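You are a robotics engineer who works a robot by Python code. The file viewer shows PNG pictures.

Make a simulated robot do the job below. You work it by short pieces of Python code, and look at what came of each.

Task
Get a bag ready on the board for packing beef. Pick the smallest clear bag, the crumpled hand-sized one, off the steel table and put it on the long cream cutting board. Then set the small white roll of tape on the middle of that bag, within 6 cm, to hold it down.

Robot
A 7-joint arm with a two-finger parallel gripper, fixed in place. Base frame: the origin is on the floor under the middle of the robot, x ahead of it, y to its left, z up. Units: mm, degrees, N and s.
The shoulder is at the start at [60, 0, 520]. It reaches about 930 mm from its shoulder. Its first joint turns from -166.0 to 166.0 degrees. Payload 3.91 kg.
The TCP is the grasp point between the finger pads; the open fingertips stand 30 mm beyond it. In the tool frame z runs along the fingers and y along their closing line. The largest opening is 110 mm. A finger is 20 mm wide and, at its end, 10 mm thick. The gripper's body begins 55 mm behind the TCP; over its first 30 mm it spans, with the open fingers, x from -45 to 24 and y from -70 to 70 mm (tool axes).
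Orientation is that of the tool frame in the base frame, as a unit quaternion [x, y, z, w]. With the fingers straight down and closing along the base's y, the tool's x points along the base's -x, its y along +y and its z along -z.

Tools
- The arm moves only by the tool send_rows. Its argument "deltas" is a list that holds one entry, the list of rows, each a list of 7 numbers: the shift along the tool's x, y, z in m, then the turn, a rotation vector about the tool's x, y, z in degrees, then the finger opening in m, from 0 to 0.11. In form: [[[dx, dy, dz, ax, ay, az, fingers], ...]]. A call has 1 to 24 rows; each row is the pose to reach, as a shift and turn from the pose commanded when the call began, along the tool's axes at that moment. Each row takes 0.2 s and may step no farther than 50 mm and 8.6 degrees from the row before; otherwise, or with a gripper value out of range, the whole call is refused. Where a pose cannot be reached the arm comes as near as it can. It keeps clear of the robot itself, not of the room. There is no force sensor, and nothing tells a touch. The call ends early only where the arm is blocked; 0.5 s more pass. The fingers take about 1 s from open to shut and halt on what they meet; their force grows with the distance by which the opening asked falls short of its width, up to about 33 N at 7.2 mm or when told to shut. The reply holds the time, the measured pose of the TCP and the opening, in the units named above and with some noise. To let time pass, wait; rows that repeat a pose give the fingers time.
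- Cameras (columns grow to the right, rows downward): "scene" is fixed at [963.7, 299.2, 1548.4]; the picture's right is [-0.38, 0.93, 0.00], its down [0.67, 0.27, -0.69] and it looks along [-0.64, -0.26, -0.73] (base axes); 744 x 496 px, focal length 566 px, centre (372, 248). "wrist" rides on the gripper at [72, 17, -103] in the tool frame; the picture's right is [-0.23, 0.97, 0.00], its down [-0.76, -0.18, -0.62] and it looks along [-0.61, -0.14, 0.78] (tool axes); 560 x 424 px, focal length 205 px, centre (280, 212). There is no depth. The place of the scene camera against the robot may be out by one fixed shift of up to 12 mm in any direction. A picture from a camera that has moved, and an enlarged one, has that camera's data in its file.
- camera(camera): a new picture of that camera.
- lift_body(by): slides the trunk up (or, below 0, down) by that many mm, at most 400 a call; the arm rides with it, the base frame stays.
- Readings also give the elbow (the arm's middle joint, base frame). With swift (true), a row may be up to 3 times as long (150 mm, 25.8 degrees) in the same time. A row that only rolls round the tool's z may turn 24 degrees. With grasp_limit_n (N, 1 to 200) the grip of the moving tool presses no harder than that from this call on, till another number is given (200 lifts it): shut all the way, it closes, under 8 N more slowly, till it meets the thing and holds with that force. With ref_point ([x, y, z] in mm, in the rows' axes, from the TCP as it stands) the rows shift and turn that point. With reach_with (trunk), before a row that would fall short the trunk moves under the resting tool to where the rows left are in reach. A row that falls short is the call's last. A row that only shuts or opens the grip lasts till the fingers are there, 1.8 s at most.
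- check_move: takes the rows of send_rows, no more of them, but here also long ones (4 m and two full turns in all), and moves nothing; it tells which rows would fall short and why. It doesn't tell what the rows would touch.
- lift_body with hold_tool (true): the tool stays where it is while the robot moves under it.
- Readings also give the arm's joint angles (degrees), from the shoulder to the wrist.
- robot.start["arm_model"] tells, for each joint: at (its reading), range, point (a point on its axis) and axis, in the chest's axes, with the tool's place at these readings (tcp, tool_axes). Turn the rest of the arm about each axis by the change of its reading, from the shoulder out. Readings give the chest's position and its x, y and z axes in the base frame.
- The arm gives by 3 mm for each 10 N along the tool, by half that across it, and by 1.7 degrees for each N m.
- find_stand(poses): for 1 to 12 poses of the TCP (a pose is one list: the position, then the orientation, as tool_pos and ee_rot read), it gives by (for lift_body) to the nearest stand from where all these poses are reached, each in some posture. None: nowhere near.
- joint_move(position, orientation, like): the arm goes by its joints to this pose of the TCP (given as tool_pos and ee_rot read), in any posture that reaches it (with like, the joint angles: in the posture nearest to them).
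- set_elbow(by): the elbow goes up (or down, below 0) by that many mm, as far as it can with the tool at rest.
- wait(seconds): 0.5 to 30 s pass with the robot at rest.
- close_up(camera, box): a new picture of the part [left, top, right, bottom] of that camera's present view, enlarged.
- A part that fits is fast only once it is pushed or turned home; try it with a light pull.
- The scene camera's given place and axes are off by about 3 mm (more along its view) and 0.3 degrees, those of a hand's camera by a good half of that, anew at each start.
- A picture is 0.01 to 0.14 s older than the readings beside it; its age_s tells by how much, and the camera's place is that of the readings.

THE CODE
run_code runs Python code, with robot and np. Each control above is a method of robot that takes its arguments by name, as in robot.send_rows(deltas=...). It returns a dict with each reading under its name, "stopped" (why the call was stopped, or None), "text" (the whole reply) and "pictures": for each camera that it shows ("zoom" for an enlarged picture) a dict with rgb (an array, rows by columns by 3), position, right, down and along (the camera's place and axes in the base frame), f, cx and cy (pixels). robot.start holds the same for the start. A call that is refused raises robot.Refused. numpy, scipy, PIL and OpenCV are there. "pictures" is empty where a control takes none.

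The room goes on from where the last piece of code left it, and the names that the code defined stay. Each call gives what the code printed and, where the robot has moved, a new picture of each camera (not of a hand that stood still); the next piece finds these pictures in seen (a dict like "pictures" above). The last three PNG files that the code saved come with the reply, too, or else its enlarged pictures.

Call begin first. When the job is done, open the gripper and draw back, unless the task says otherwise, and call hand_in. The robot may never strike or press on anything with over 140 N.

Request:
begin()

```text
The code runs in /workdir/runs/start0.
time: 0.0
tool_pos: [274.3, 179.0, 830.3]
ee_rot: [0.001, 1.0, 0.001, -0.001]
opening: 110.0
joint angles: [-32.2, -11.9, 5.5, 83.9, 1.3, 108.0, 37.9]
elbow: [25.7, -17.1, 894.2]
trunk travel left (down, up): [-75.0, 115.0]
chest position: [-0.7, 1.5, 519.8]
chest axes: [[1.0, 0.0, -0.0002], [0.0, 1.0, -0.0016], [0.0002, 0.0016, 1.0]]
at 0 s; pictures: scene, wrist
```

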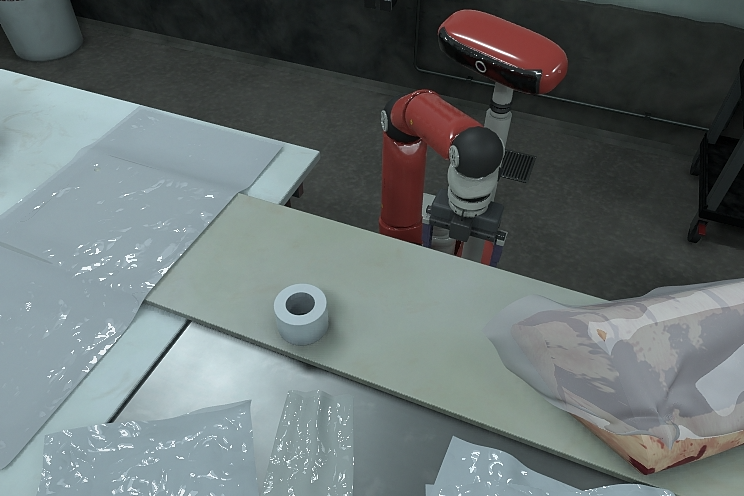

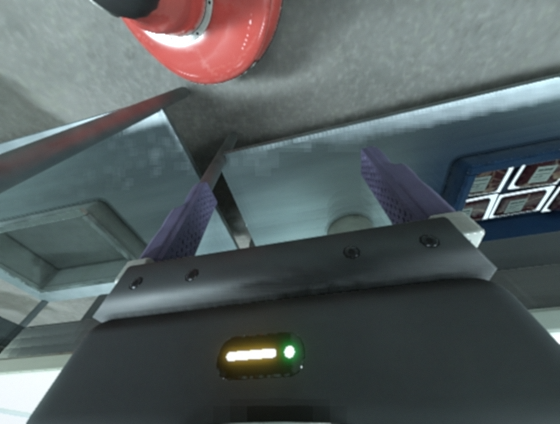

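```python
import json
s=robot.start
for k,v in s.items():
    if k!='pictures': print(k, v)
for k,v in s['pictures'].items():
    print(k,{a:b for a,b in v.items() if a!='rgb'})
r=robot.close_up(camera='scene',box=[200,340,440,496])
r=robot.close_up(camera='scene',box=[220,250,400,370])
```

```text
stopped None
text time: 0.0
tool_pos: [274.3, 179.0, 830.3]
ee_rot: [0.001, 1.0, 0.001, -0.001]
opening: 110.0
joint angles: [-32.2, -11.9, 5.5, 83.9, 1.3, 108.0, 37.9]
elbow: [25.7, -17.1, 894.2]
trunk travel left (down, up): [-75.0, 115.0]
chest position: [-0.7, 1.5, 519.8]
chest axes: [[1.0, 0.0, -0.0002], [0.0, 1.0, -0.0016], [0.0002, 0.0016, 1.0]]
time 0.0
tool_pos [274.3, 179.0, 830.3]
ee_rot [0.001, 1.0, 0.001, -0.001]
opening 110.0
joint angles [-32.2, -11.9, 5.5, 83.9, 1.3, 108.0, 37.9]
elbow [25.7, -17.1, 894.2]
trunk travel left (down, up) [-75.0, 115.0]
chest position [-0.7, 1.5, 519.8]
chest axes [[1.0, 0.0, -0.0002], [0.0, 1.0, -0.0016], [0.0002, 0.0016, 1.0]]
arm_model {'at': [-32.17, -11.87, 5.46, 83.87, 1.3, 107.99, 37.94], 'range': [[-164.0, 164.0], [-84.0, 118.0], [-147.0, 147.0], [2.0, 147.0], [-164.0, 164.0], [-115.0, 115.0], [-172.0, 172.0]], 'point': [[59.9, -0.6, -167.3], [59.9, -0.8, 0.2], [40.3, -13.3, 110.1], [24.1, -19.7, 374.4], [97.4, 38.3, 444.7], [273.8, 175.4, 517.4], [273.7, 175.6, 447.4]], 'axis': [[0.0002, 0.0016, -1.0], [-0.5325, 0.8464, 0.0013], [-0.1743, -0.1111, 0.9784], [-0.6089, 0.793, -0.0184], [0.7508, 0.5837, 0.3091], [-0.6146, 0.7889, 0.0032], [-0.0018, 0.0026, -1.0]], 'slides': [False, False, False, False, False, False, False], 'tcp': [273.5, 176.0, 312.4], 'tool_axes': [[-1.0, 0.0004, 0.0018], [0.0004, 1.0, 0.0026], [-0.0018, 0.0026, -1.0]]}
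scene {'position': array([ 963.7,  299.2, 1548.4]), 'right': array([-0.3788,  0.9255,  0.    ]), 'down': array([ 0.6716,  0.2749, -0.6881]), 'along': array([-0.6368, -0.2607, -0.7256]), 'f': 566.5, 'cx': 372.0, 'cy': 248.0, 'age_s': 0.094}
wrist {'position': array([200.6, 196.6, 933.7]), 'right': array([ 0.2273,  0.9739, -0.0027]), 'down': array([ 0.7632, -0.1763,  0.6217]), 'along': array([ 0.6049, -0.1434, -0.7833]), 'f': 205.3, 'cx': 280.0, 'cy': 212.0, 'age_s': 0.113}
at 0 s; pictures: 002_zoom.png, 003_zoom.png
```

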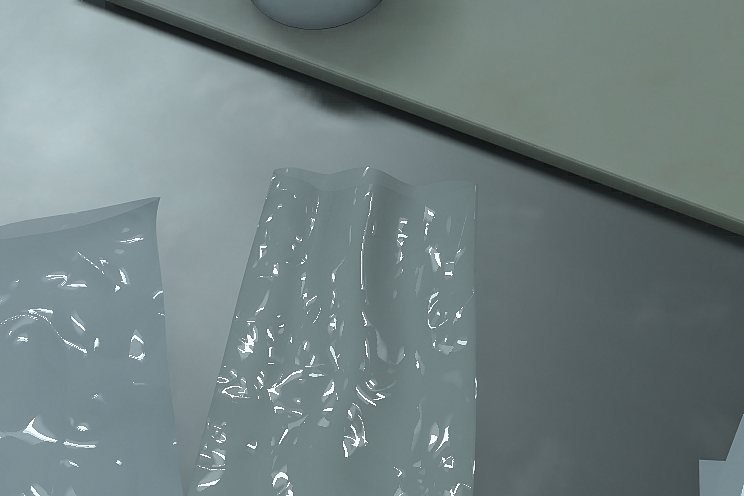

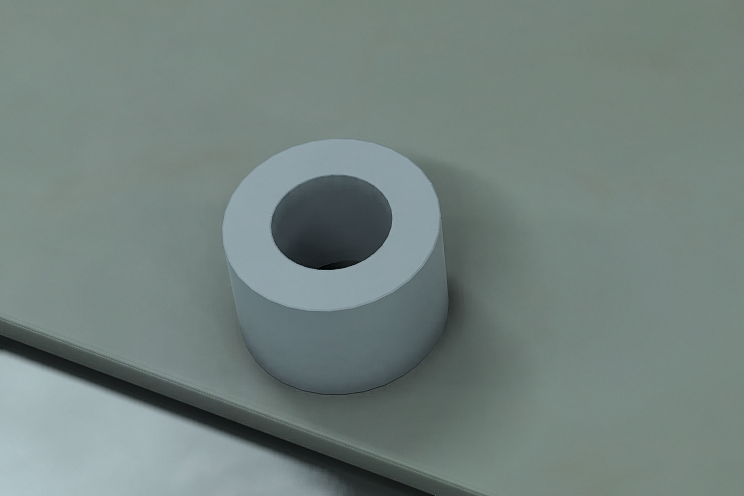

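```python
from scipy.spatial.transform import Rotation as Rot
from PIL import Image, ImageDraw
import cv2
def ray(p,u,v):
    d=np.array(p['along'])+np.array(p['right'])*(u-p['cx'])/p['f']+np.array(p['down'])*(v-p['cy'])/p['f']
    return np.array(p['position'],float), d/np.linalg.norm(d)
def hit(p,u,v,z):
    o,d=ray(p,u,v); return o+d*(z-o[2])/d[2]
def proj(p,X):
    q=np.array(X,float)-p['position']; w=q@p['along']
    return np.array([p['cx']+p['f']*(q@p['right'])/w, p['cy']+p['f']*(q@p['down'])/w])
def tri(obs):
    A=np.zeros((3,3));b=np.zeros(3)
    for p,u,v in obs:
        o,d=ray(p,u,v);M=np.eye(3)-np.outer(d,d);A+=M;b+=M@o
    X=np.linalg.solve(A,b)
    return X,[np.round(proj(p,X)-[u,v],1) for p,u,v in obs]
S0=robot.start['pictures']['scene']
np.set_printoptions(precision=1,suppress=True)
for z in (800,850,900,950):
    print(z,[hit(S0,*uv,z)[:2] for uv in [(240,194),(145,299),(460,255),(600,298),(301,325),(289,391),(352,398),(310,495)]])
print(proj(S0,[274,179,830]),proj(S0,[274,179,885]))
```

```text
800 [array([ 269.1, -270.7]), array([ 560.3, -277.4]), array([263. , 183.5]), array([268.9, 428.7]), array([508.7, -10.8]), array([621. ,  27.1]), array([596.3, 117.3]), array([743. , 122.5])]
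850 [array([ 315.5, -232.6]), array([ 587.2, -238.9]), array([309.8, 191.2]), array([315.4, 420. ]), array([539.1,   9.9]), array([643.9,  45.3]), array([620.9, 129.5]), array([757.7, 134.3])]
900 [array([ 361.9, -194.5]), array([ 614.2, -200.4]), array([356.6, 198.9]), array([361.8, 411.4]), array([569.5,  30.6]), array([666.8,  63.5]), array([645.4, 141.6]), array([772.4, 146.1])]
950 [array([ 408.3, -156.4]), array([ 641.1, -161.9]), array([403.4, 206.7]), array([408.2, 402.7]), array([599.9,  51.3]), array([689.7,  81.7]), array([670. , 153.8]), array([787.2, 157.9])]
[457.7 246.9] [461.3 224.3]
at 0 s; pictures: none, as the robot has not moved
```

```python
state={}
def upd(r):
    state['p']=np.array(r['tool_pos'],float); state['R']=Rot.from_quat(r['ee_rot']); state['open']=r['opening']; state['r']=r
    return r
def show(r):
    print('t',r['time'],'pos',r['tool_pos'],'rot',r['ee_rot'],'open',r['opening'],'stopped',r['stopped'],'J',r.get('joint angles'),'elbow',r.get('elbow'),'trunk',r.get('trunk travel left (down, up)'))
def plan(p,R,g,step=40,astep=7,p0=None,R0=None):
    p0=state['p'] if p0 is None else p0; R0=state['R'] if R0 is None else R0
    p=np.array(p,float)
    dp=R0.inv().apply(p-p0); rv=(R0.inv()*R).as_rotvec(degrees=True)
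    n=int(max(1,np.ceil(np.linalg.norm(dp)/step),np.ceil(np.linalg.norm(rv)/astep)))
    return [list(map(float,list(dp*i/n/1000)+list(rv*i/n)+[g/1000])) for i in range(1,n+1)]
cmd={'g':110}
def move(p=None,R=None,g=None,step=40,astep=7,hold=0,quiet=False,**kw):
    # from the pose last commanded
    p=cmd['p'] if p is None else np.array(p,float); R=cmd['R'] if R is None else R; g=cmd['g'] if g is None else g
    while True:
        rows=plan(p,R,g,step,astep,cmd['p'],cmd['R'])
        last=len(rows)+hold<=24
        if last: rows=rows+[rows[-1]]*hold
        else: rows=rows[:min(24,len(rows)-1)] if len(rows)>1 else rows
        r=upd(robot.send_rows(deltas=[rows],**kw))
        e=np.array(rows[-1]); 
        cmd['p']=cmd['p']+cmd['R'].apply(e[:3]*1000); cmd['R']=cmd['R']*Rot.from_rotvec(e[3:6],degrees=True); cmd['g']=g
        if r['stopped'] or np.linalg.norm(state['p']-cmd['p'])>8:
            print('!!',r['text']); sync(); break
        if last: break
    if not quiet: show(r)
    return r
def sync():
    cmd['p']=state['p'].copy(); cmd['R']=state['R']
r=upd(robot.lift_body(by=110)); show(r); sync()
DOWN=Rot.from_quat([0,1,0,0])
r=move([274,179,1120],DOWN)
```

```text
t 1.9 pos [273.9, 179.3, 940.2] rot [0.001, 1.0, 0.0, -0.001] open 110.0 stopped None J [-32.1, -11.7, 5.5, 83.5, 1.3, 108.3, 37.9] elbow [25.4, -16.4, 1001.6] trunk [-185.0, 5.0]
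!! time: 3.0
tool_pos: [274.5, 179.2, 982.6]
ee_rot: [0.001, 1.0, 0.0, -0.002]
opening: 110.0
joint angles: [-38.8, -8.5, 0.6, 73.2, 0.2, 115.4, 39.5]
elbow: [46.6, -10.2, 1007.7]
out of reach, approached as far as the arm can: row 2 (row 2: joint 6 at its end (1 is at the shoulder); short by 31.0 mm and 0.0 degrees)
joints allow a turn about the tool's z of: [130.0, -210.0]
trunk travel left (down, up): [-185.0, 5.0]
chest position: [0.7, -0.1, 629.9]
chest axes: [[1.0, 0.0, -0.0003], [0.0, 1.0, -0.0017], [0.0003, 0.0017, 1.0]]
t 3.0 pos [274.5, 179.2, 982.6] rot [0.001, 1.0, 0.0, -0.002] open 110.0 stopped None J [-38.8, -8.5, 0.6, 73.2, 0.2, 115.4, 39.5] elbow [46.6, -10.2, 1007.7] trunk [-185.0, 5.0]
at 3 s; pictures: scene, wrist
```

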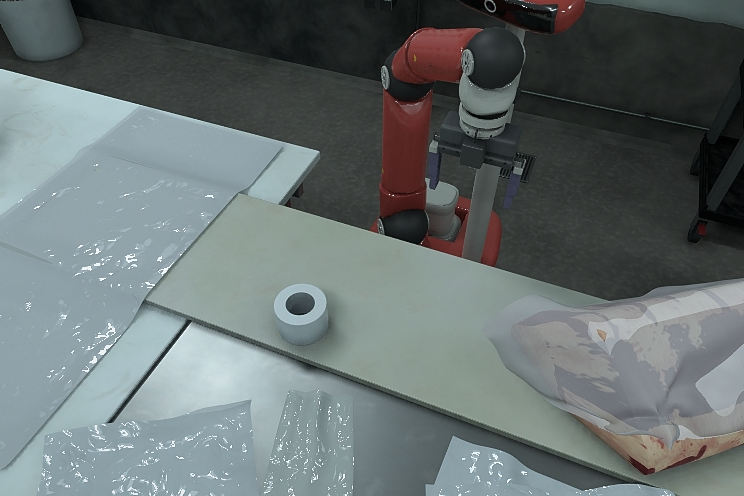

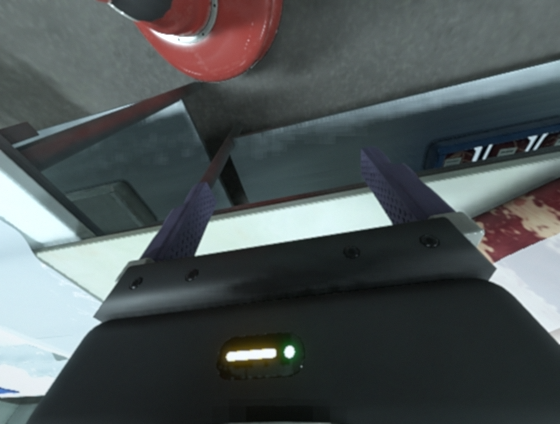

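```python
W=seen['wrist'];S=seen['scene']
print(tri([(S,240,194),(W,36,251)]))
Image.fromarray(W['rgb']).resize((1120,848),Image.BICUBIC).save('w.png')
import inspect
print(robot.check_move(deltas=[plan([550,50,1000],DOWN,110,step=1000)])['text'])
for p in ([500,50,1000],[600,50,1050],[700,80,1000],[700,80,900],[760,100,900],[800,100,900]):
    print(p,robot.find_stand(poses=[p+[0,1,0,0]])['text'])
```

```text
(array([ 347.4, -206.5,  884.7]), [array([-0.1, -0.2]), array([ 0.3, -0.1])])
would fall short: row 1 (row 1: joint 6 at its end (1 is at the shoulder); short by 240.0 mm and 0.0 degrees; no clear posture reaches the last pose from here; it does with the tool turned by [0.0, -30.0, 0.0] degrees about the base axes; with reach_with the robot looks for a place from which the rows are in reach)
[500, 50, 1000] by: None
[600, 50, 1050] by: None
[700, 80, 1000] by: None
[700, 80, 900] by: None
[760, 100, 900] by: None
[800, 100, 900] by: None
at 3 s; pictures: scene, wrist, w.png
```

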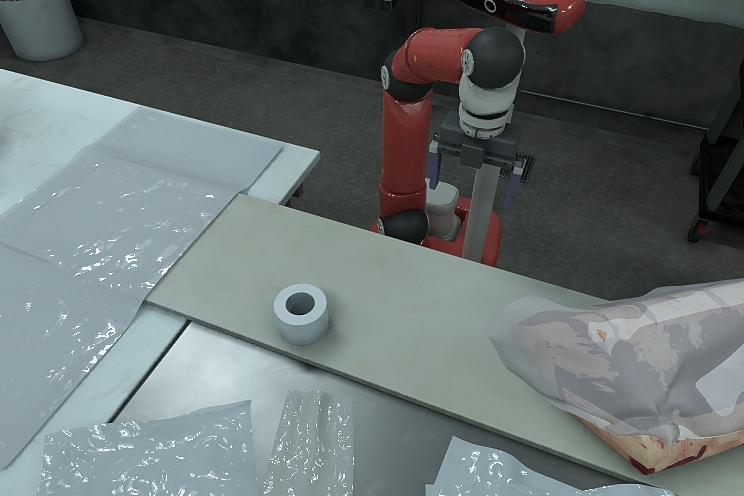

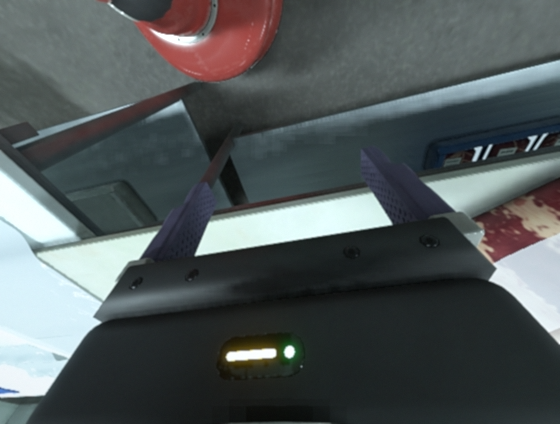

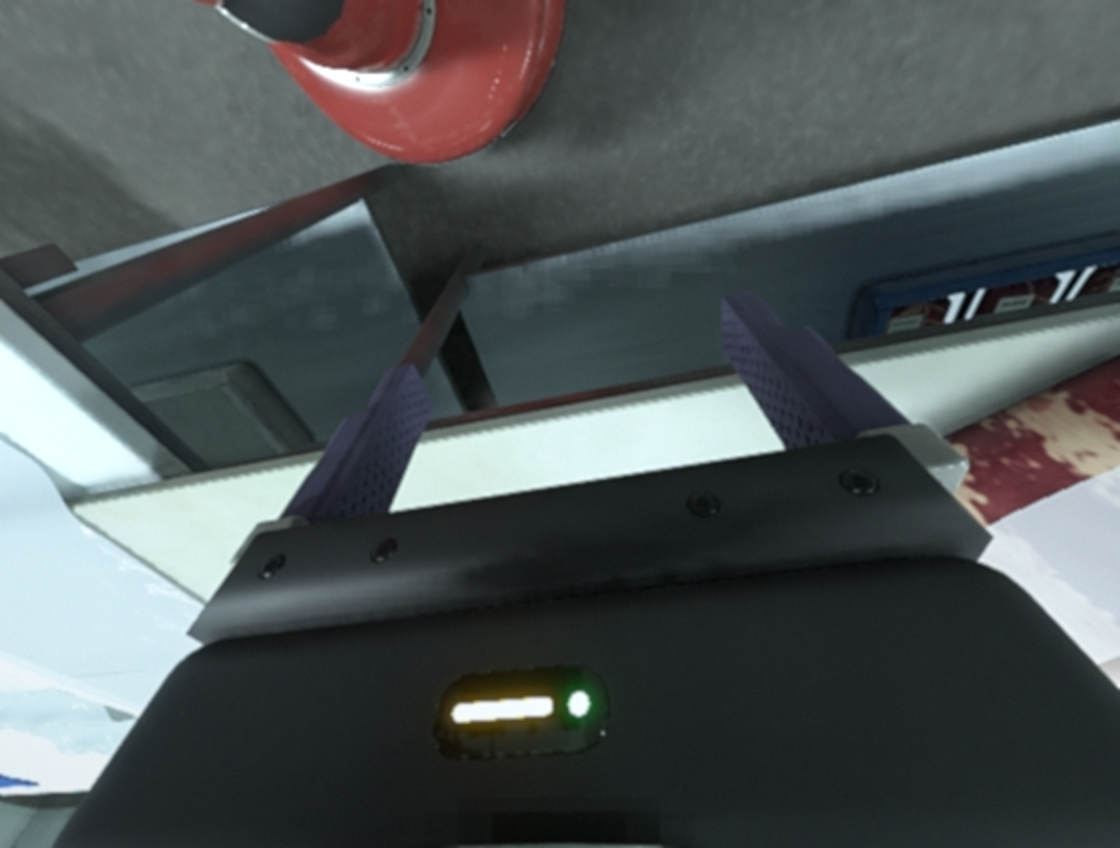

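```python
from scipy.optimize import least_squares
AM=robot.start['arm_model']
def fk(q,chest=np.array([0.7,-0.1,629.9]),pts=False):
    R=Rot.identity(); t=np.zeros(3); P=[]
    for i in range(7):
        pt=np.array(AM['point'][i]); ax=np.array(AM['axis'][i])
        P.append(R.apply(pt)+t+chest)
        Ri=Rot.from_rotvec(ax/np.linalg.norm(ax)*np.radians(q[i]-AM['at'][i]))
        t=R.apply(pt-Ri.apply(pt))+t; R=R*Ri
    p=R.apply(AM['tcp'])+t+chest; Rt=R*Rot.from_matrix(np.array(AM['tool_axes']).T)
    return (p,Rt,P) if pts else (p,Rt)
lo,hi=np.array(AM['range']).T
def ik(p,R,q0):
    q0=np.clip(np.array(q0,float),lo+.1,hi-.1)
    def f(q):
        a,b=fk(q); return np.r_[a-p,(R.inv()*b).as_rotvec(degrees=True)*4,(q-q0)*0.01]
    s=least_squares(f,q0,bounds=(lo,hi)); return s.x,np.linalg.norm(s.fun[:6])
def ori(tilt,yaw=0,flip=False):
    R=Rot.from_euler('z',yaw,degrees=True)*Rot.from_euler('y',-tilt,degrees=True)*DOWN
    return R*Rot.from_euler('z',180,degrees=True) if flip else R
print(fk(state['r']['joint angles'])[0],state['p'])
for p,t in [([500,100,1050],40),([560,100,1050],40),([650,100,1020],45),([700,100,1000],45),([750,100,1000],55),([680,95,900],25),([730,100,900],30),([730,100,900],35),([730,100,900],40),([730,100,960],45),([560,25,915],10),([560,25,915],20),([560,25,1000],20),([560,25,1000],30),([480,120,920],20),([480,120,1000],20)]:
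    q,e=ik(np.array(p),ori(t,5,True),[-10,30,0,40,0,90,-165]); print(p,t,q,round(e,1))
for uv in [(289,391),(352,398),(262,495),(353,495),(320,392),(250,401),(257,495),(454,437),(427,485),(487,331),(520,298)]:
    print(uv,hit(S0,*uv,875))
```

```text
[274.7 176.  983.5] [274.5 179.2 982.6]
[500, 100, 1050] 40 [ -13.2    0.1    3.2   60.6   -7.5   80.  -170. ] 0.0
[560, 100, 1050] 40 [ -11.1   10.7    3.8   47.3   -7.    82.5 -172. ] 0.0
[650, 100, 1020] 45 [  -5.7   20.9   10.9   40.9  -10.9   73.9 -172. ] 0.0
[700, 100, 1000] 45 [  -4.2   33.1   20.8   24.7  -20.3   78.7 -172. ] 0.0
[750, 100, 1000] 55 [  -4.    36.    19.7   24.9  -20.9   65.6 -172. ] 0.0
[680, 95, 900] 25 [  -2.9   32.6   16.7   37.1  -13.2   86.4 -172. ] 0.0
[730, 100, 900] 30 [  -3.7   47.9   47.1   12.4  -45.4   92.9 -172. ] 3.2
[730, 100, 900] 35 [  -3.6   36.    16.3   34.2  -15.1   75.9 -172. ] 0.0
[730, 100, 900] 40 [  -4.2   30.2   11.2   45.9  -11.2   64.6 -172. ] 0.0
[730, 100, 960] 45 [  -3.9   33.5   16.5   31.8  -16.3   70.9 -172. ] 0.0
[560, 25, 915] 10 [  23.9   20.7   44.1   55.5  -16.6   98.9 -172. ] 0.0
[560, 25, 915] 20 [  37.7   14.6   54.9   67.   -15.2   84.4 -172. ] 0.0
[560, 25, 1000] 20 [  19.4   24.    50.2   36.2  -26.1  105.9 -172. ] 0.0
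[560, 25, 1000] 30 [  36.3   15.1   57.9   53.8  -19.    87.6 -172. ] 0.0
[480, 120, 920] 20 [ -14.1   -0.     4.1   78.3   -4.6   82.3 -166.9] 0.0
[480, 120, 1000] 20 [ -15.2    6.5    3.8   55.7   -5.3   98.3 -167.8] 0.0
(289, 391) [655.4  54.4 875. ]
(352, 398) [633.2 135.6 875. ]
(262, 495) [786.1  88.7 875. ]
(353, 495) [746.2 186.3 875. ]
(320, 392) [641.2  93.  875. ]
(250, 401) [687.5  14.2 875. ]
(257, 495) [788.3  83.4 875. ]
(454, 437) [634.1 274.5 875. ]
(427, 485) [702.8 262.1 875. ]
(487, 331) [462.3 272.7 875. ]
(520, 298) [384.4 303.8 875. ]
at 3 s; pictures: none, as the robot has not moved
```

```python
for p,t,h in [([700,115,895],35,19),([700,115,1000],45,19),([600,120,1040],45,19),([470,150,910],35,10),([470,150,910],35,0),([470,-100,910],35,0),([560,25,915],15,15),([470,150,920],15,25)]:
  for s in (-1,1):
    q,e=ik(np.array(p),ori(t,h,True),[-10,30,0,40,0,90,165*s]); print(p,t,h,q,round(e,1))
print(robot.check_move(deltas=[plan([330,130,1060],ori(35,15),110)])['text'])
```

```text
[700, 115, 895] 35 19 [  19.2   37.3   65.2   48.8  -40.6   74.8 -172. ] 0.0
[700, 115, 895] 35 19 [ -8.   27.6   0.9  48.8   5.8  69.2 169.3] 0.0
[700, 115, 1000] 45 19 [  11.1   47.9  110.2   29.5  -89.4   90.  -172. ] 5.5
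[700, 115, 1000] 45 19 [ -7.2  35.3   2.9  19.4   5.5  80.9 171.2] 0.0
[600, 120, 1040] 45 19 [  28.1   22.6   72.1   47.7  -32.4   77.7 -172. ] 0.0
[600, 120, 1040] 45 19 [-11.4  13.5  -1.3  47.7   6.7  74.2 172. ] 0.0
[470, 150, 910] 35 10 [ -15.6   -8.7    7.1   93.    -7.3   61.6 -165.6] 0.0
[470, 150, 910] 35 10 [ 52.4 -20.1  54.3  93.   21.   64.  172. ] 0.0
[470, 150, 910] 35 0 [ -15.5   -7.7   10.2   92.   -14.8   64.3 -151.3] 0.0
[470, 150, 910] 35 0 [ 68.9 -31.5  58.2  92.   31.9  69.6 172. ] 0.0
[470, -100, 910] 35 0 [ -59.8  -24.2  -51.5   94.8  -23.8   65.5 -172. ] 0.0
[470, -100, 910] 35 0 [  1.1 -11.1 -13.9  94.8   6.9  62.2 163. ] 0.0
[560, 25, 915] 15 15 [  43.2   27.3   79.    61.1  -31.    95.9 -172. ] 0.0
[560, 25, 915] 15 15 [ -4.1  13.6  -3.4  61.1   4.3  90.7 166.5] 0.0
[470, 150, 920] 15 25 [  49.8   13.    86.6   74.1  -15.7   89.9 -172. ] 0.0
[470, 150, 920] 15 25 [-62.2   3.8 -46.1  74.1   4.9  88.4 172. ] 0.0
every row is in reach
at 3 s; pictures: scene, wrist
```

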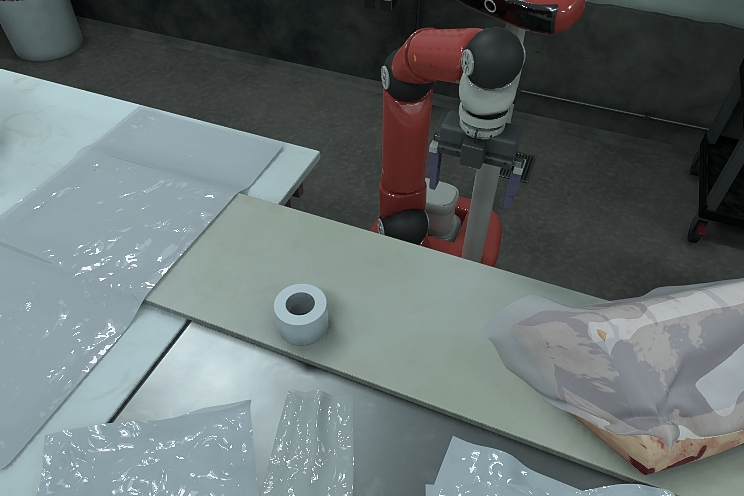

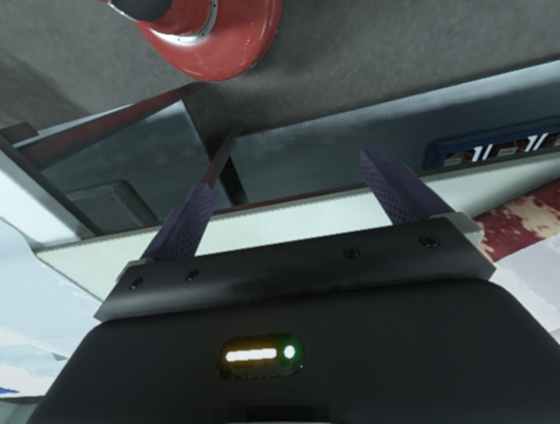

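```python
r=move([330,130,1060],ori(35,15))
r=move([450,90,1080],ori(42,22))
def roll(a):
    n=int(np.ceil(abs(a)/18))
    rows=[[0,0,0,0,0,a*i/n,cmd['g']/1000] for i in range(1,n+1)]
    print(robot.check_move(deltas=[rows])['text'])
    r=upd(robot.send_rows(deltas=[rows])); cmd['R']=cmd['R']*Rot.from_euler('z',a,degrees=True); show(r)
    if r['stopped']: print(r['text']); sync()
print(r['text'])
```

```text
t 4.7 pos [327.7, 130.7, 1060.4] rot [-0.125, 0.945, 0.037, 0.299] open 110.0 stopped None J [-41.7, -17.8, -4.5, 72.5, -14.0, 92.0, 17.3] elbow [3.6, -55.8, 997.6] trunk [-185.0, 5.0]
t 5.9 pos [448.7, 87.5, 1080.8] rot [-0.18, 0.915, 0.07, 0.355] open 110.0 stopped None J [-40.4, -6.9, -26.0, 61.6, 3.1, 82.6, -8.1] elbow [60.5, -20.5, 1002.6] trunk [-185.0, 5.0]
time: 5.9
tool_pos: [448.7, 87.5, 1080.8]
ee_rot: [-0.18, 0.915, 0.07, 0.355]
opening: 110.0
joint angles: [-40.4, -6.9, -26.0, 61.6, 3.1, 82.6, -8.1]
elbow: [60.5, -20.5, 1002.6]
joints allow a turn about the tool's z of: [180.0, -170.0]
trunk travel left (down, up): [-185.0, 5.0]
chest position: [0.3, 0.8, 629.1]
chest axes: [[1.0, 0.0, -0.0007], [0.0, 1.0, -0.0011], [0.0007, 0.0011, 1.0]]
at 6 s; pictures: scene, wrist
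```

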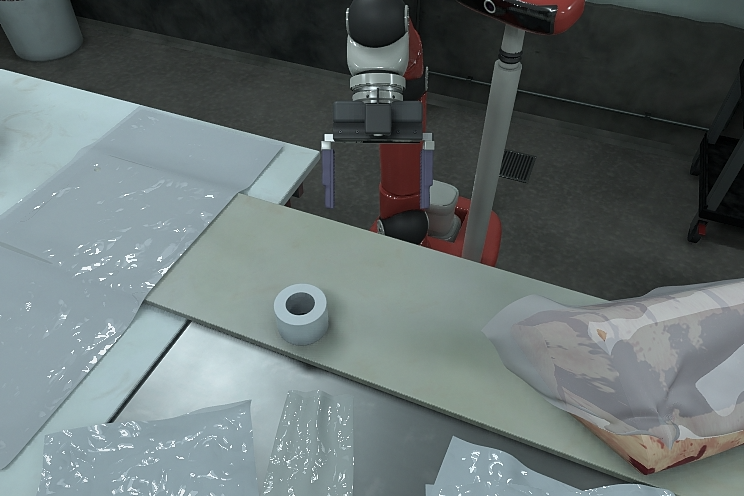

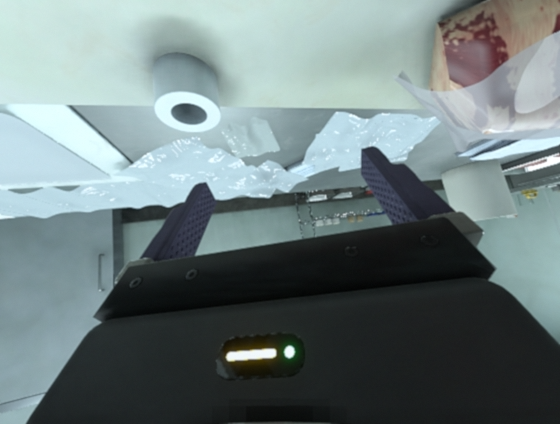

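```python
W1=seen['wrist']
Z1=robot.close_up(camera='wrist',box=[130,30,330,181])['pictures']['zoom']
roll(180)
r=move([560,100,1060],ori(45,24,True))
```

```text
every row is in reach
t 8.3 pos [448.9, 90.8, 1081.1] rot [0.916, 0.177, 0.354, -0.07] open 110.0 stopped None J [-23.1, -6.2, -12.4, 61.5, 6.7, 82.9, 170.3] elbow [60.1, -7.6, 1006.0] trunk [-185.0, 5.0]
t 9.3 pos [560.0, 98.8, 1060.7] rot [0.903, 0.192, 0.376, -0.081] open 110.0 stopped None J [-18.2, 8.5, -16.2, 50.5, 17.6, 78.4, 162.3] elbow [148.7, 16.3, 995.0] trunk [-185.0, 5.0]
at 9 s; pictures: scene, wrist, 020_zoom.png
```

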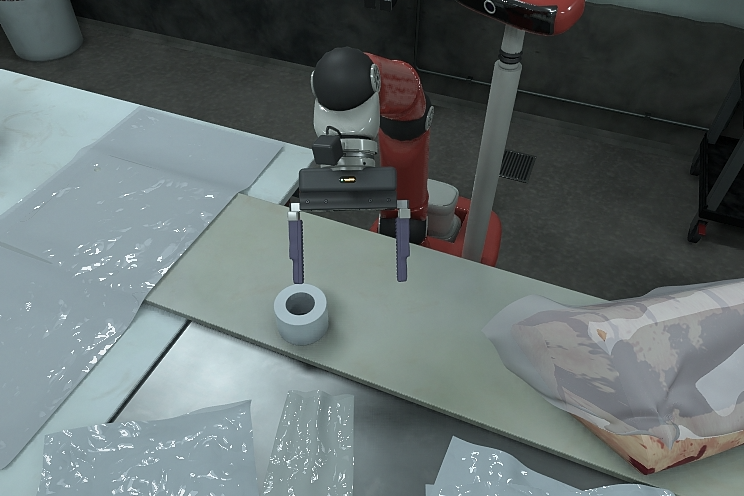

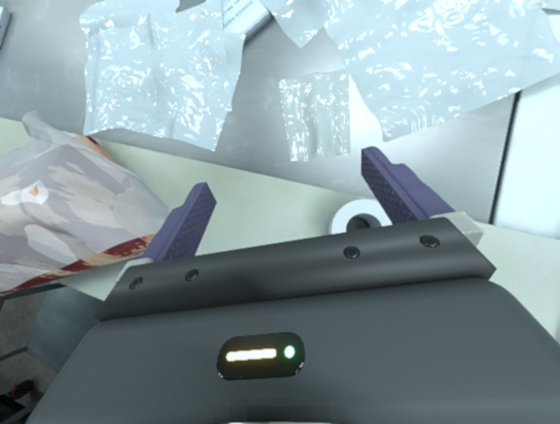

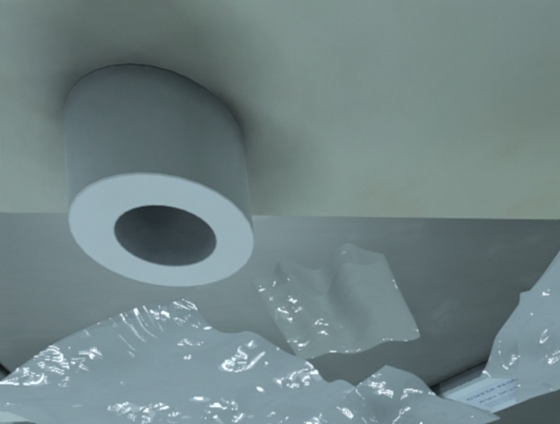

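```python
W2=seen['wrist']
Z2=robot.close_up(camera='wrist',box=[240,55,390,169])['pictures']['zoom']
Z3=robot.close_up(camera='scene',box=[230,376,410,496])['pictures']['zoom']
def big(p,name,s=2,rot=False):
    im=Image.fromarray(p['rgb']); im=im.resize((im.width*s,im.height*s),Image.BICUBIC); im.save(name)
big(Z2,'z2.png');big(Z1,'z1.png');big(Z3,'z3.png',1)
```

```text
at 9 s; pictures: z2.png, z1.png, z3.png
```

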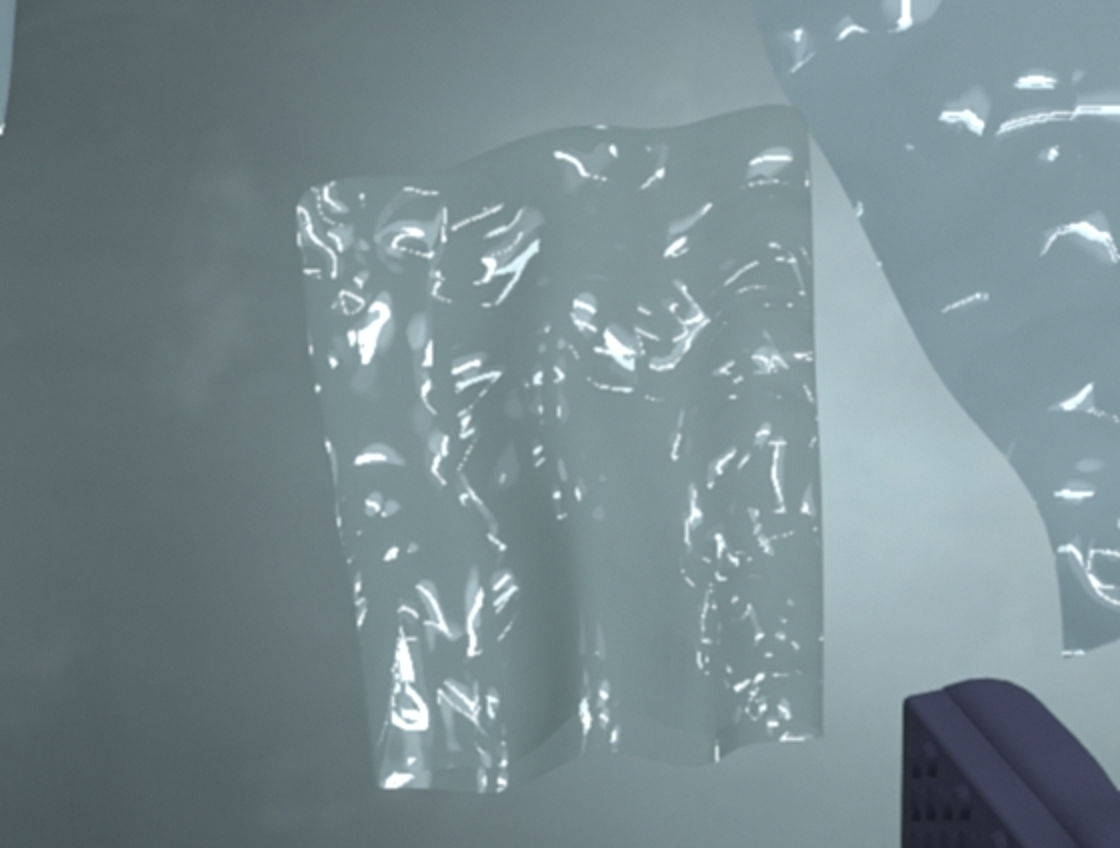

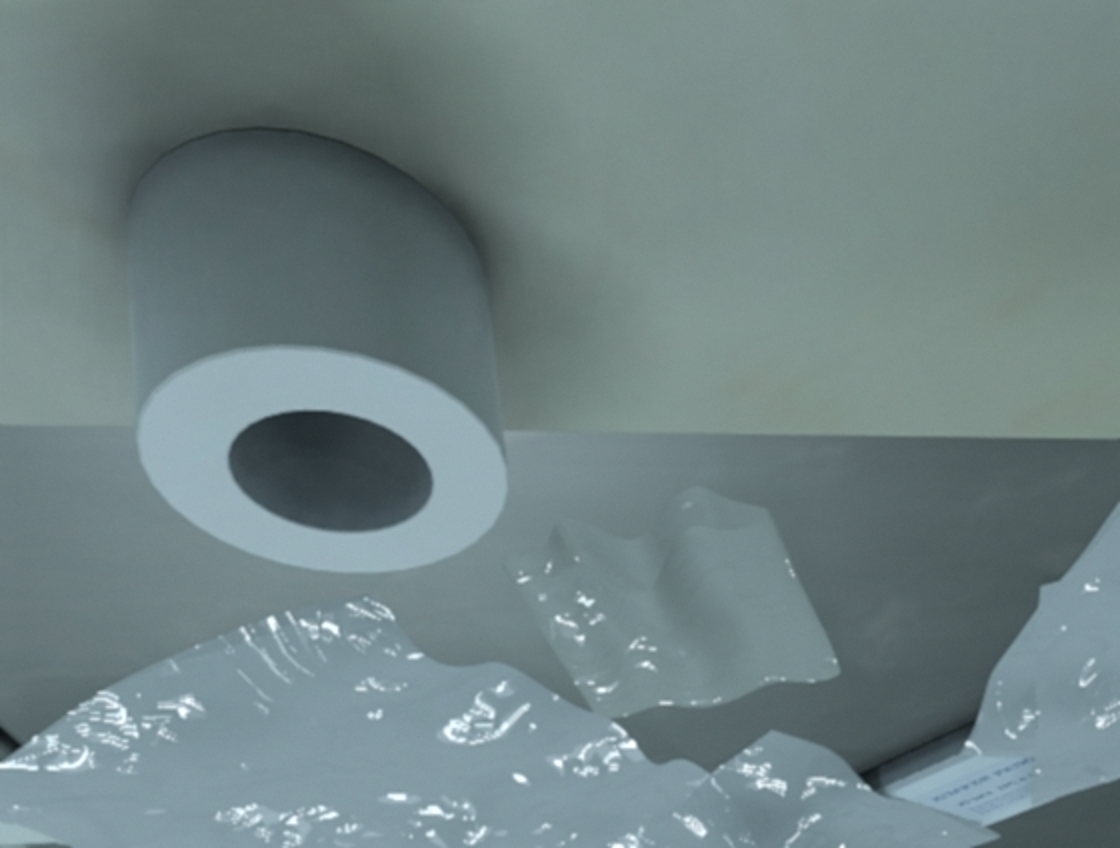

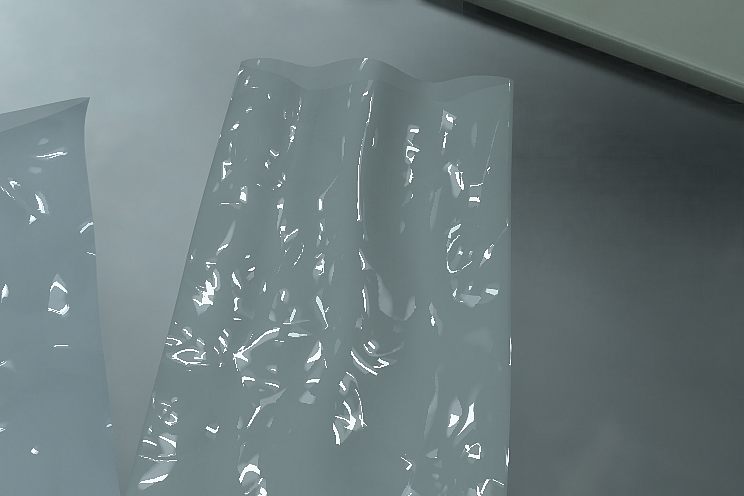

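```python
print('nl',tri([(Z3,241,62),(Z2,823/2,737/2),(Z1,503/2,566/2)]), tri([(Z2,823/2,737/2),(Z1,503/2,566/2)]))
print('nr',tri([(Z3,513,79),(Z2,381/2,787/2),(Z1,767/2,509/2)]), tri([(Z2,381/2,787/2),(Z1,767/2,509/2)]))
print('fr',tri([(Z2,298/2,200/2),(Z1,839/2,672/2)]))
print('fl',tri([(Z2,800/2,108/2),(Z1,612/2,718/2)]))
print('ridge',tri([(Z3,368,58),(Z2,598/2,752/2),(Z1,635/2,540/2)]),tri([(Z2,598/2,752/2),(Z1,635/2,540/2)]))
print('valley1',tri([(Z2,717/2,762/2),(Z1,560/2,522/2)]),'valley2',tri([(Z2,500/2,792/2),(Z1,697/2,487/2)]))
print('tape',tri([(S0,220+331.5*180/744,250+222*180/744),(Z1,329/2,468/2)]))
for uv in [(138,440),(507,480),(290,346),(350,572)]: print(hit(Z1,uv[0]/2,uv[1]/2,935))
print(hit(Z1,262/2,127/2,885))
```

```text
nl (array([665.1,  56.8, 894.1]), [array([-11.8,  -2.3]), array([-15.1,   1.1]), array([-3. ,  0.2])]) (array([666.3,  55.1, 893.8]), [array([-9.9, -0.7]), array([-5.9,  0.9])])
nr (array([639. , 137.2, 892.6]), [array([-13.2,   1.1]), array([-13.9,   2.2]), array([-2.7, -0.2])]) (array([641. , 135.7, 891.2]), [array([-8.7, -0.8]), array([-5.7, -0.2])])
fr (array([769.7, 189.1, 879.5]), [array([-7.9, -0.7]), array([-4.1, -0.3])])
fl (array([800.4,  90.9, 882. ]), [array([-15.3,   0.6]), array([-7.1,  1. ])])
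ridge (array([651.4,  95.9, 896.6]), [array([-6.7,  3.8]), array([-12.8,   6. ]), array([-4.4,  3. ])]) (array([656.1,  95.7, 891.7]), [array([-9.5, -0.8]), array([-6. ,  0.4])])
valley1 (array([662.5,  73.4, 881.1]), [array([-10.6,  -0.8]), array([-6.7,  0.7])]) valley2 (array([648.9, 115.1, 878.3]), [array([-11.7,  -0.9]), array([-7.8,  0.2])])
tape (array([560.4,  26.9, 936.6]), [array([-1.1, -0.5]), array([ 3.4, -1.3])])
[555.1  -9.1 935. ]
[567.2  61.7 935. ]
[529.   25.1 935. ]
[602.2  22.2 935. ]
[530.7  23.  885. ]
at 9 s; pictures: none, as the robot has not moved
```

```python
V=[]
for p in ([640,140,1010],[660,70,1000],[690,108,960]):
    r=move(p,ori(43,20,True))
    robot.wait(seconds=0.5)
    w=robot.camera(camera='wrist')['pictures']['wrist']
    c=proj(w,[715,117,880]); 
    hw=110; hh=hw*424/560
    l=max(0,int(c[0]-hw)); t=max(0,int(c[1]-hh))
    z=robot.close_up(camera='wrist',box=[l,t,l+2*hw,int(t+2*hh)])['pictures']['zoom']
    V.append((w,z))
for i,(w,z) in enumerate(V): big(z,f'v{i}.png')
```

```text
t 10.3 pos [637.5, 139.3, 1011.0] rot [0.915, 0.161, 0.364, -0.065] open 110.0 stopped None J [-22.5, 20.5, -21.0, 43.0, 17.8, 75.0, 167.7] elbow [214.9, 51.3, 966.0] trunk [-185.0, 5.0]
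t 11.6 pos [659.3, 69.0, 1001.9] rot [0.915, 0.162, 0.364, -0.066] open 110.0 stopped None J [-12.5, 22.2, -20.2, 42.0, 24.4, 76.1, 159.4] elbow [233.5, 27.1, 963.9] trunk [-185.0, 5.0]
t 13.0 pos [690.0, 106.4, 960.6] rot [0.915, 0.162, 0.363, -0.064] open 110.0 stopped None J [-16.8, 24.8, -20.1, 45.5, 22.4, 69.4, 161.6] elbow [242.2, 44.1, 951.3] trunk [-185.0, 5.0]
at 13 s; pictures: scene, wrist, v0.png, v1.png, v2.png
```

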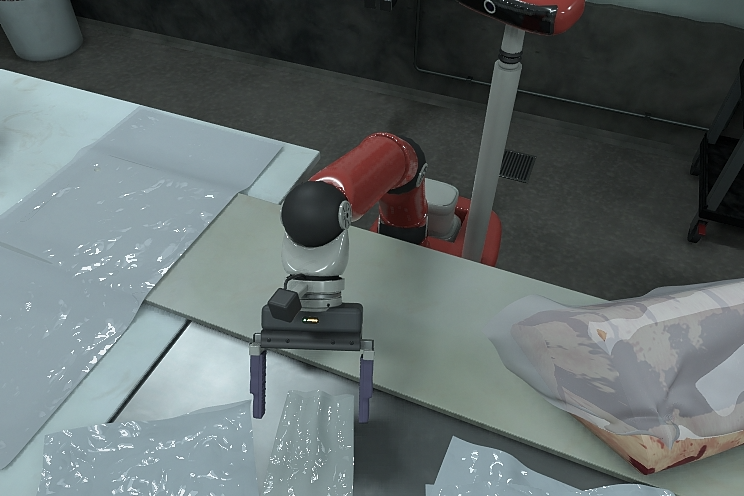

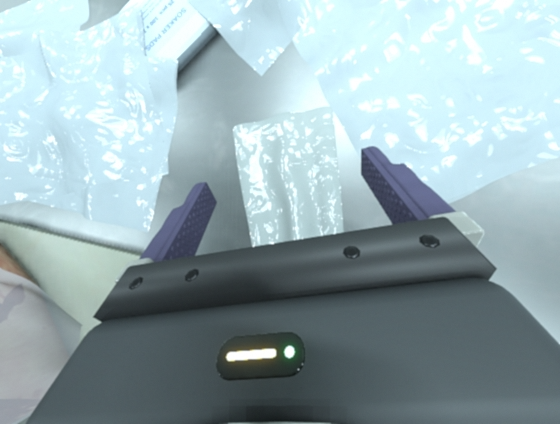

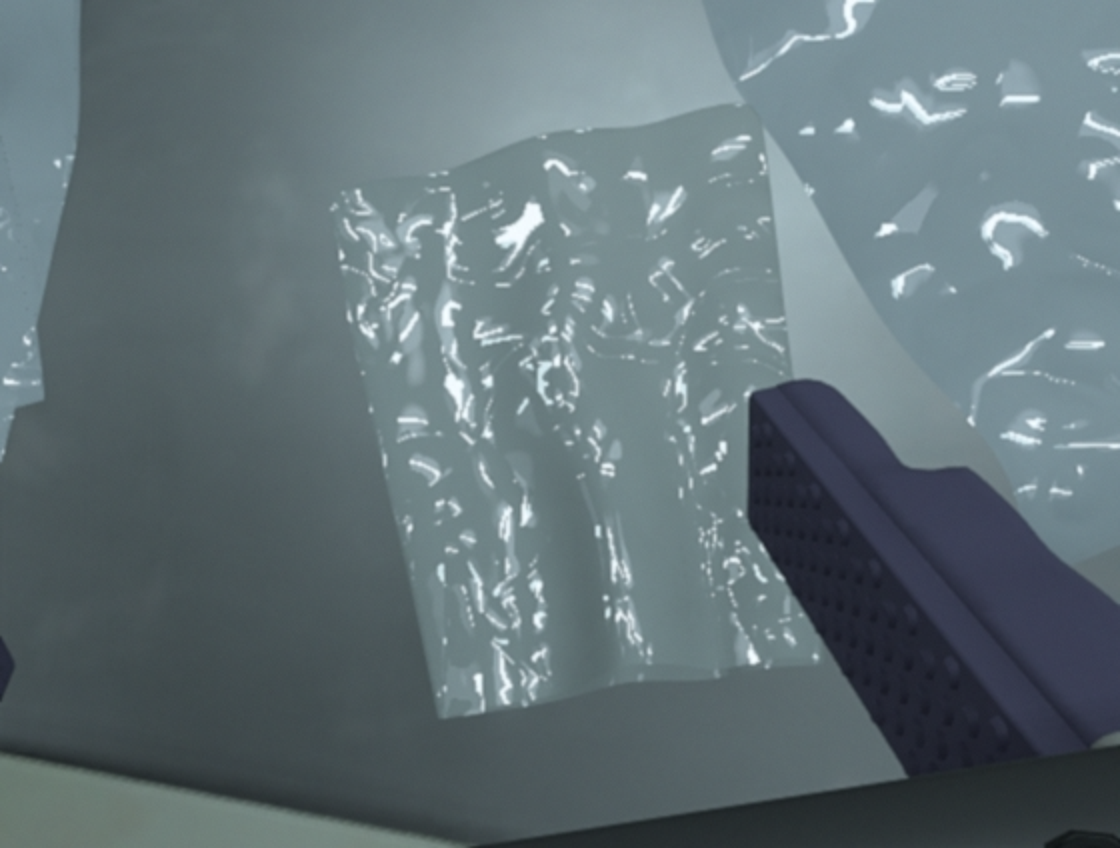

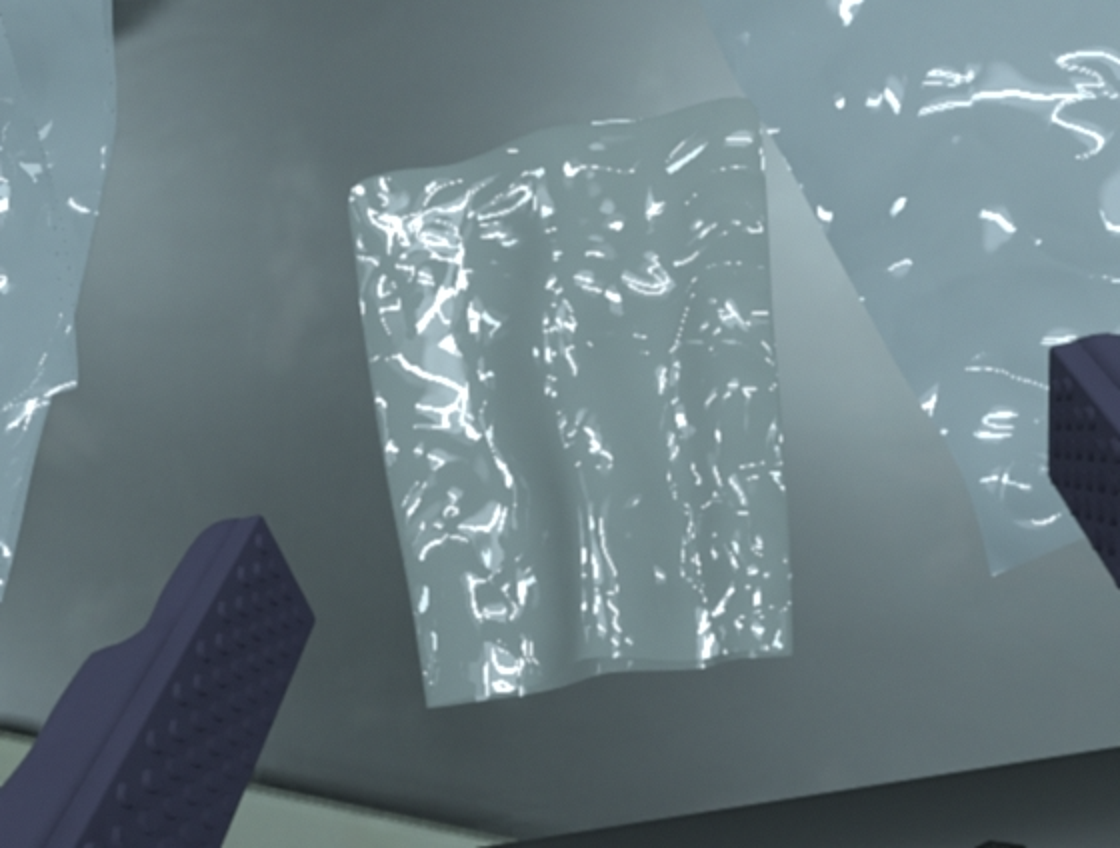

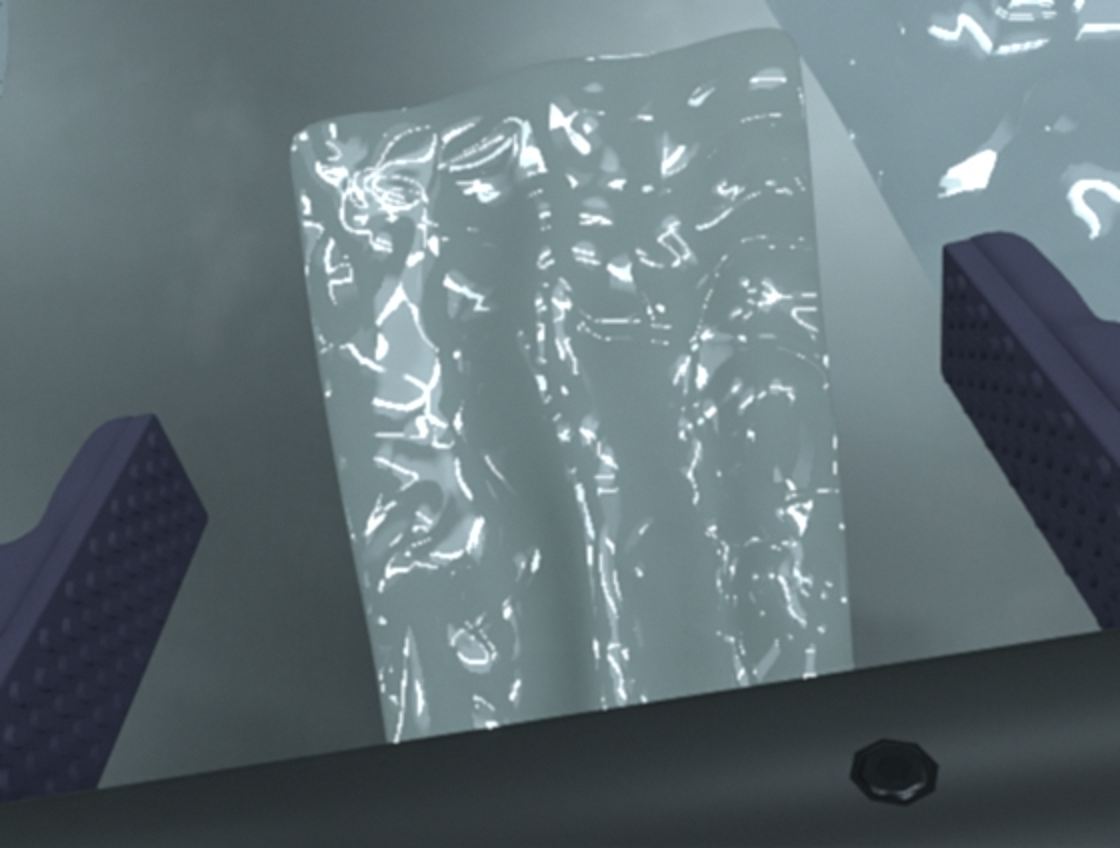

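```python
z=V[2][1]
for tp,uv in [((10,-55,30),(154,414)),((-10,-55,30),(208,518)),((10,55,30),(943,247)),((-10,55,30),(942,372))]:
    print(proj(z,state['p']+state['R'].apply(tp))*2,uv)
print(z['f'])
a,b,c=[v[1] for v in V]
def T(*o): return tri([(p,u/2,v/2) for p,u,v in o])
print('nr',T((a,440,718),(b,427,708),(Z2,381,787)))
print('nl',T((b,792,654),(Z2,823,737)))
print('fr',T((a,333,203),(b,351,190),(c,293,140),(Z2,298,203)))
print('fl',T((a,745,103),(b,748,97),(c,788,32),(Z2,795,106)))
print('big bag corner',T((b,994,576),(Z2,1062,657),(Z3,88*2,97*2)))
print('table blotch',T((a,268,190),(b,290,170),(c,215,130),(Z2,222,195)))
```

```text
[144.2 408. ] (154, 414)
[201.6 516.5] (208, 518)
[919.5 240.9] (943, 247)
[919.6 374.5] (942, 372)
522.5
nr (array([640.8, 133.1, 892. ]), [array([ 2., -2.]), array([0.4, 1.7]), array([-2.8,  0.4])])
nl (array([668.3,  51.6, 890.2]), [array([0.8, 0.4]), array([-1. , -0.4])])
fr (array([767.9, 184.8, 880.1]), [array([ 0.2, -3.5]), array([-1.1,  2.7]), array([ 1.1, -0.6]), array([0.2, 1.8])])
fl (array([801.9,  86.6, 879.4]), [array([ 3.1, -2.9]), array([-1.1,  2. ]), array([ 0.5, -3. ]), array([-2.6,  4.4])])
big bag corner (array([691.7,  14.4, 888.2]), [array([-7.4,  2.1]), array([-7.4,  1.3]), array([-18.5,  -3. ])])
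table blotch (array([770.2, 203.3, 878.5]), [array([-0.6, -2.6]), array([-1. ,  6.7]), array([ 2.6, -3.3]), array([ 0.1, -1.6])])
at 13 s; pictures: none, as the robot has not moved
```

```python
def fix(p):
    p=dict(p); p['cx']=p['cx']+p['f']*np.tan(np.radians(0.7)); return p
RG=ori(35,18.5,True)
print(robot.check_move(deltas=[plan([684,105.5,905],RG,106)])['text'])
r=move([684,105.5,925],RG,g=106,step=15,astep=4,hold=2)
z=robot.close_up(camera='wrist',box=[160,80,420,277])['pictures']['zoom']
z=robot.close_up(camera='scene',box=[210,356,420,496])['pictures']['zoom']
```

```text
every row is in reach
t 14.6 pos [682.0, 105.5, 927.2] rot [0.94, 0.154, 0.299, -0.047] open 106.0 stopped None J [-17.9, 26.5, -21.1, 45.9, 19.5, 74.8, 163.8] elbow [253.0, 46.8, 949.5] trunk [-185.0, 5.0]
at 15 s; pictures: scene, wrist, 042_zoom.png, 043_zoom.png
```

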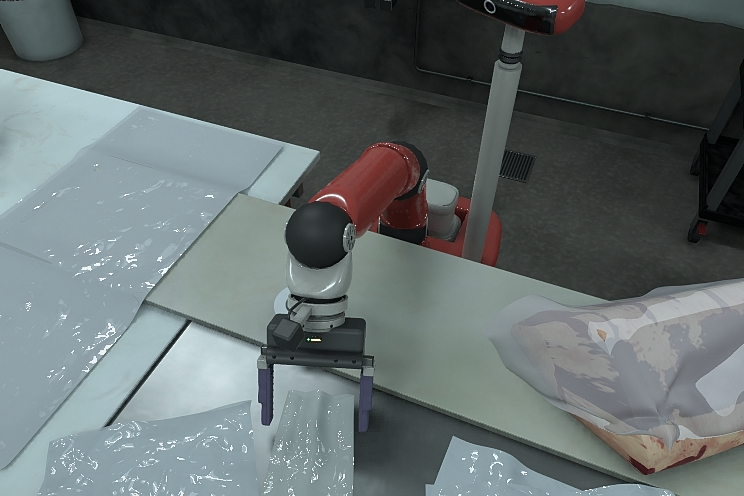

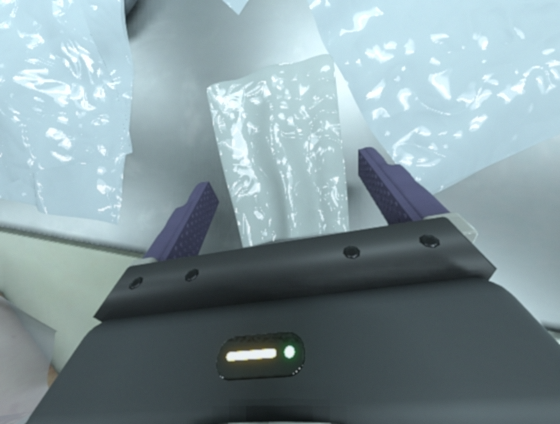

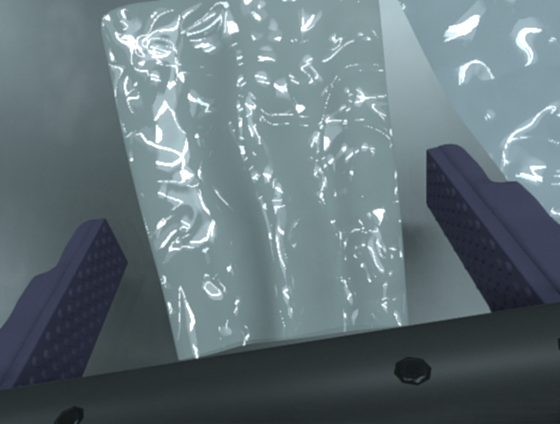

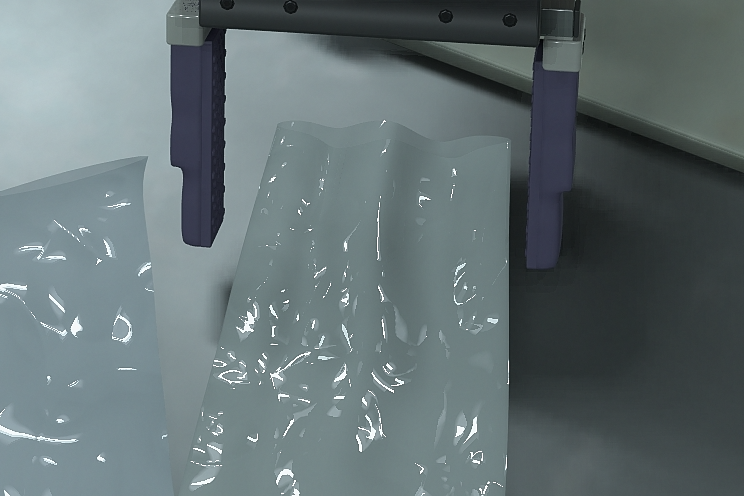

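```python
r=move([685,105.5,908],RG,step=8,hold=2)
r=move([685,105.5,904],RG,step=3,hold=2)
z=robot.close_up(camera='wrist',box=[160,80,420,277])['pictures']['zoom']
z=robot.close_up(camera='scene',box=[210,356,420,496])['pictures']['zoom']
```

```text
t 15.7 pos [685.1, 106.4, 909.0] rot [0.94, 0.155, 0.299, -0.048] open 106.0 stopped None J [-18.9, 25.4, -21.1, 50.9, 19.2, 71.1, 163.1] elbow [245.6, 50.3, 953.3] trunk [-185.0, 5.0]
t 16.7 pos [685.0, 104.7, 906.6] rot [0.94, 0.155, 0.299, -0.048] open 106.0 stopped None J [-19.0, 25.1, -21.1, 52.1, 19.1, 70.3, 162.8] elbow [243.5, 48.6, 952.5] trunk [-185.0, 5.0]
at 17 s; pictures: scene, wrist, 047_zoom.png, 048_zoom.png
```

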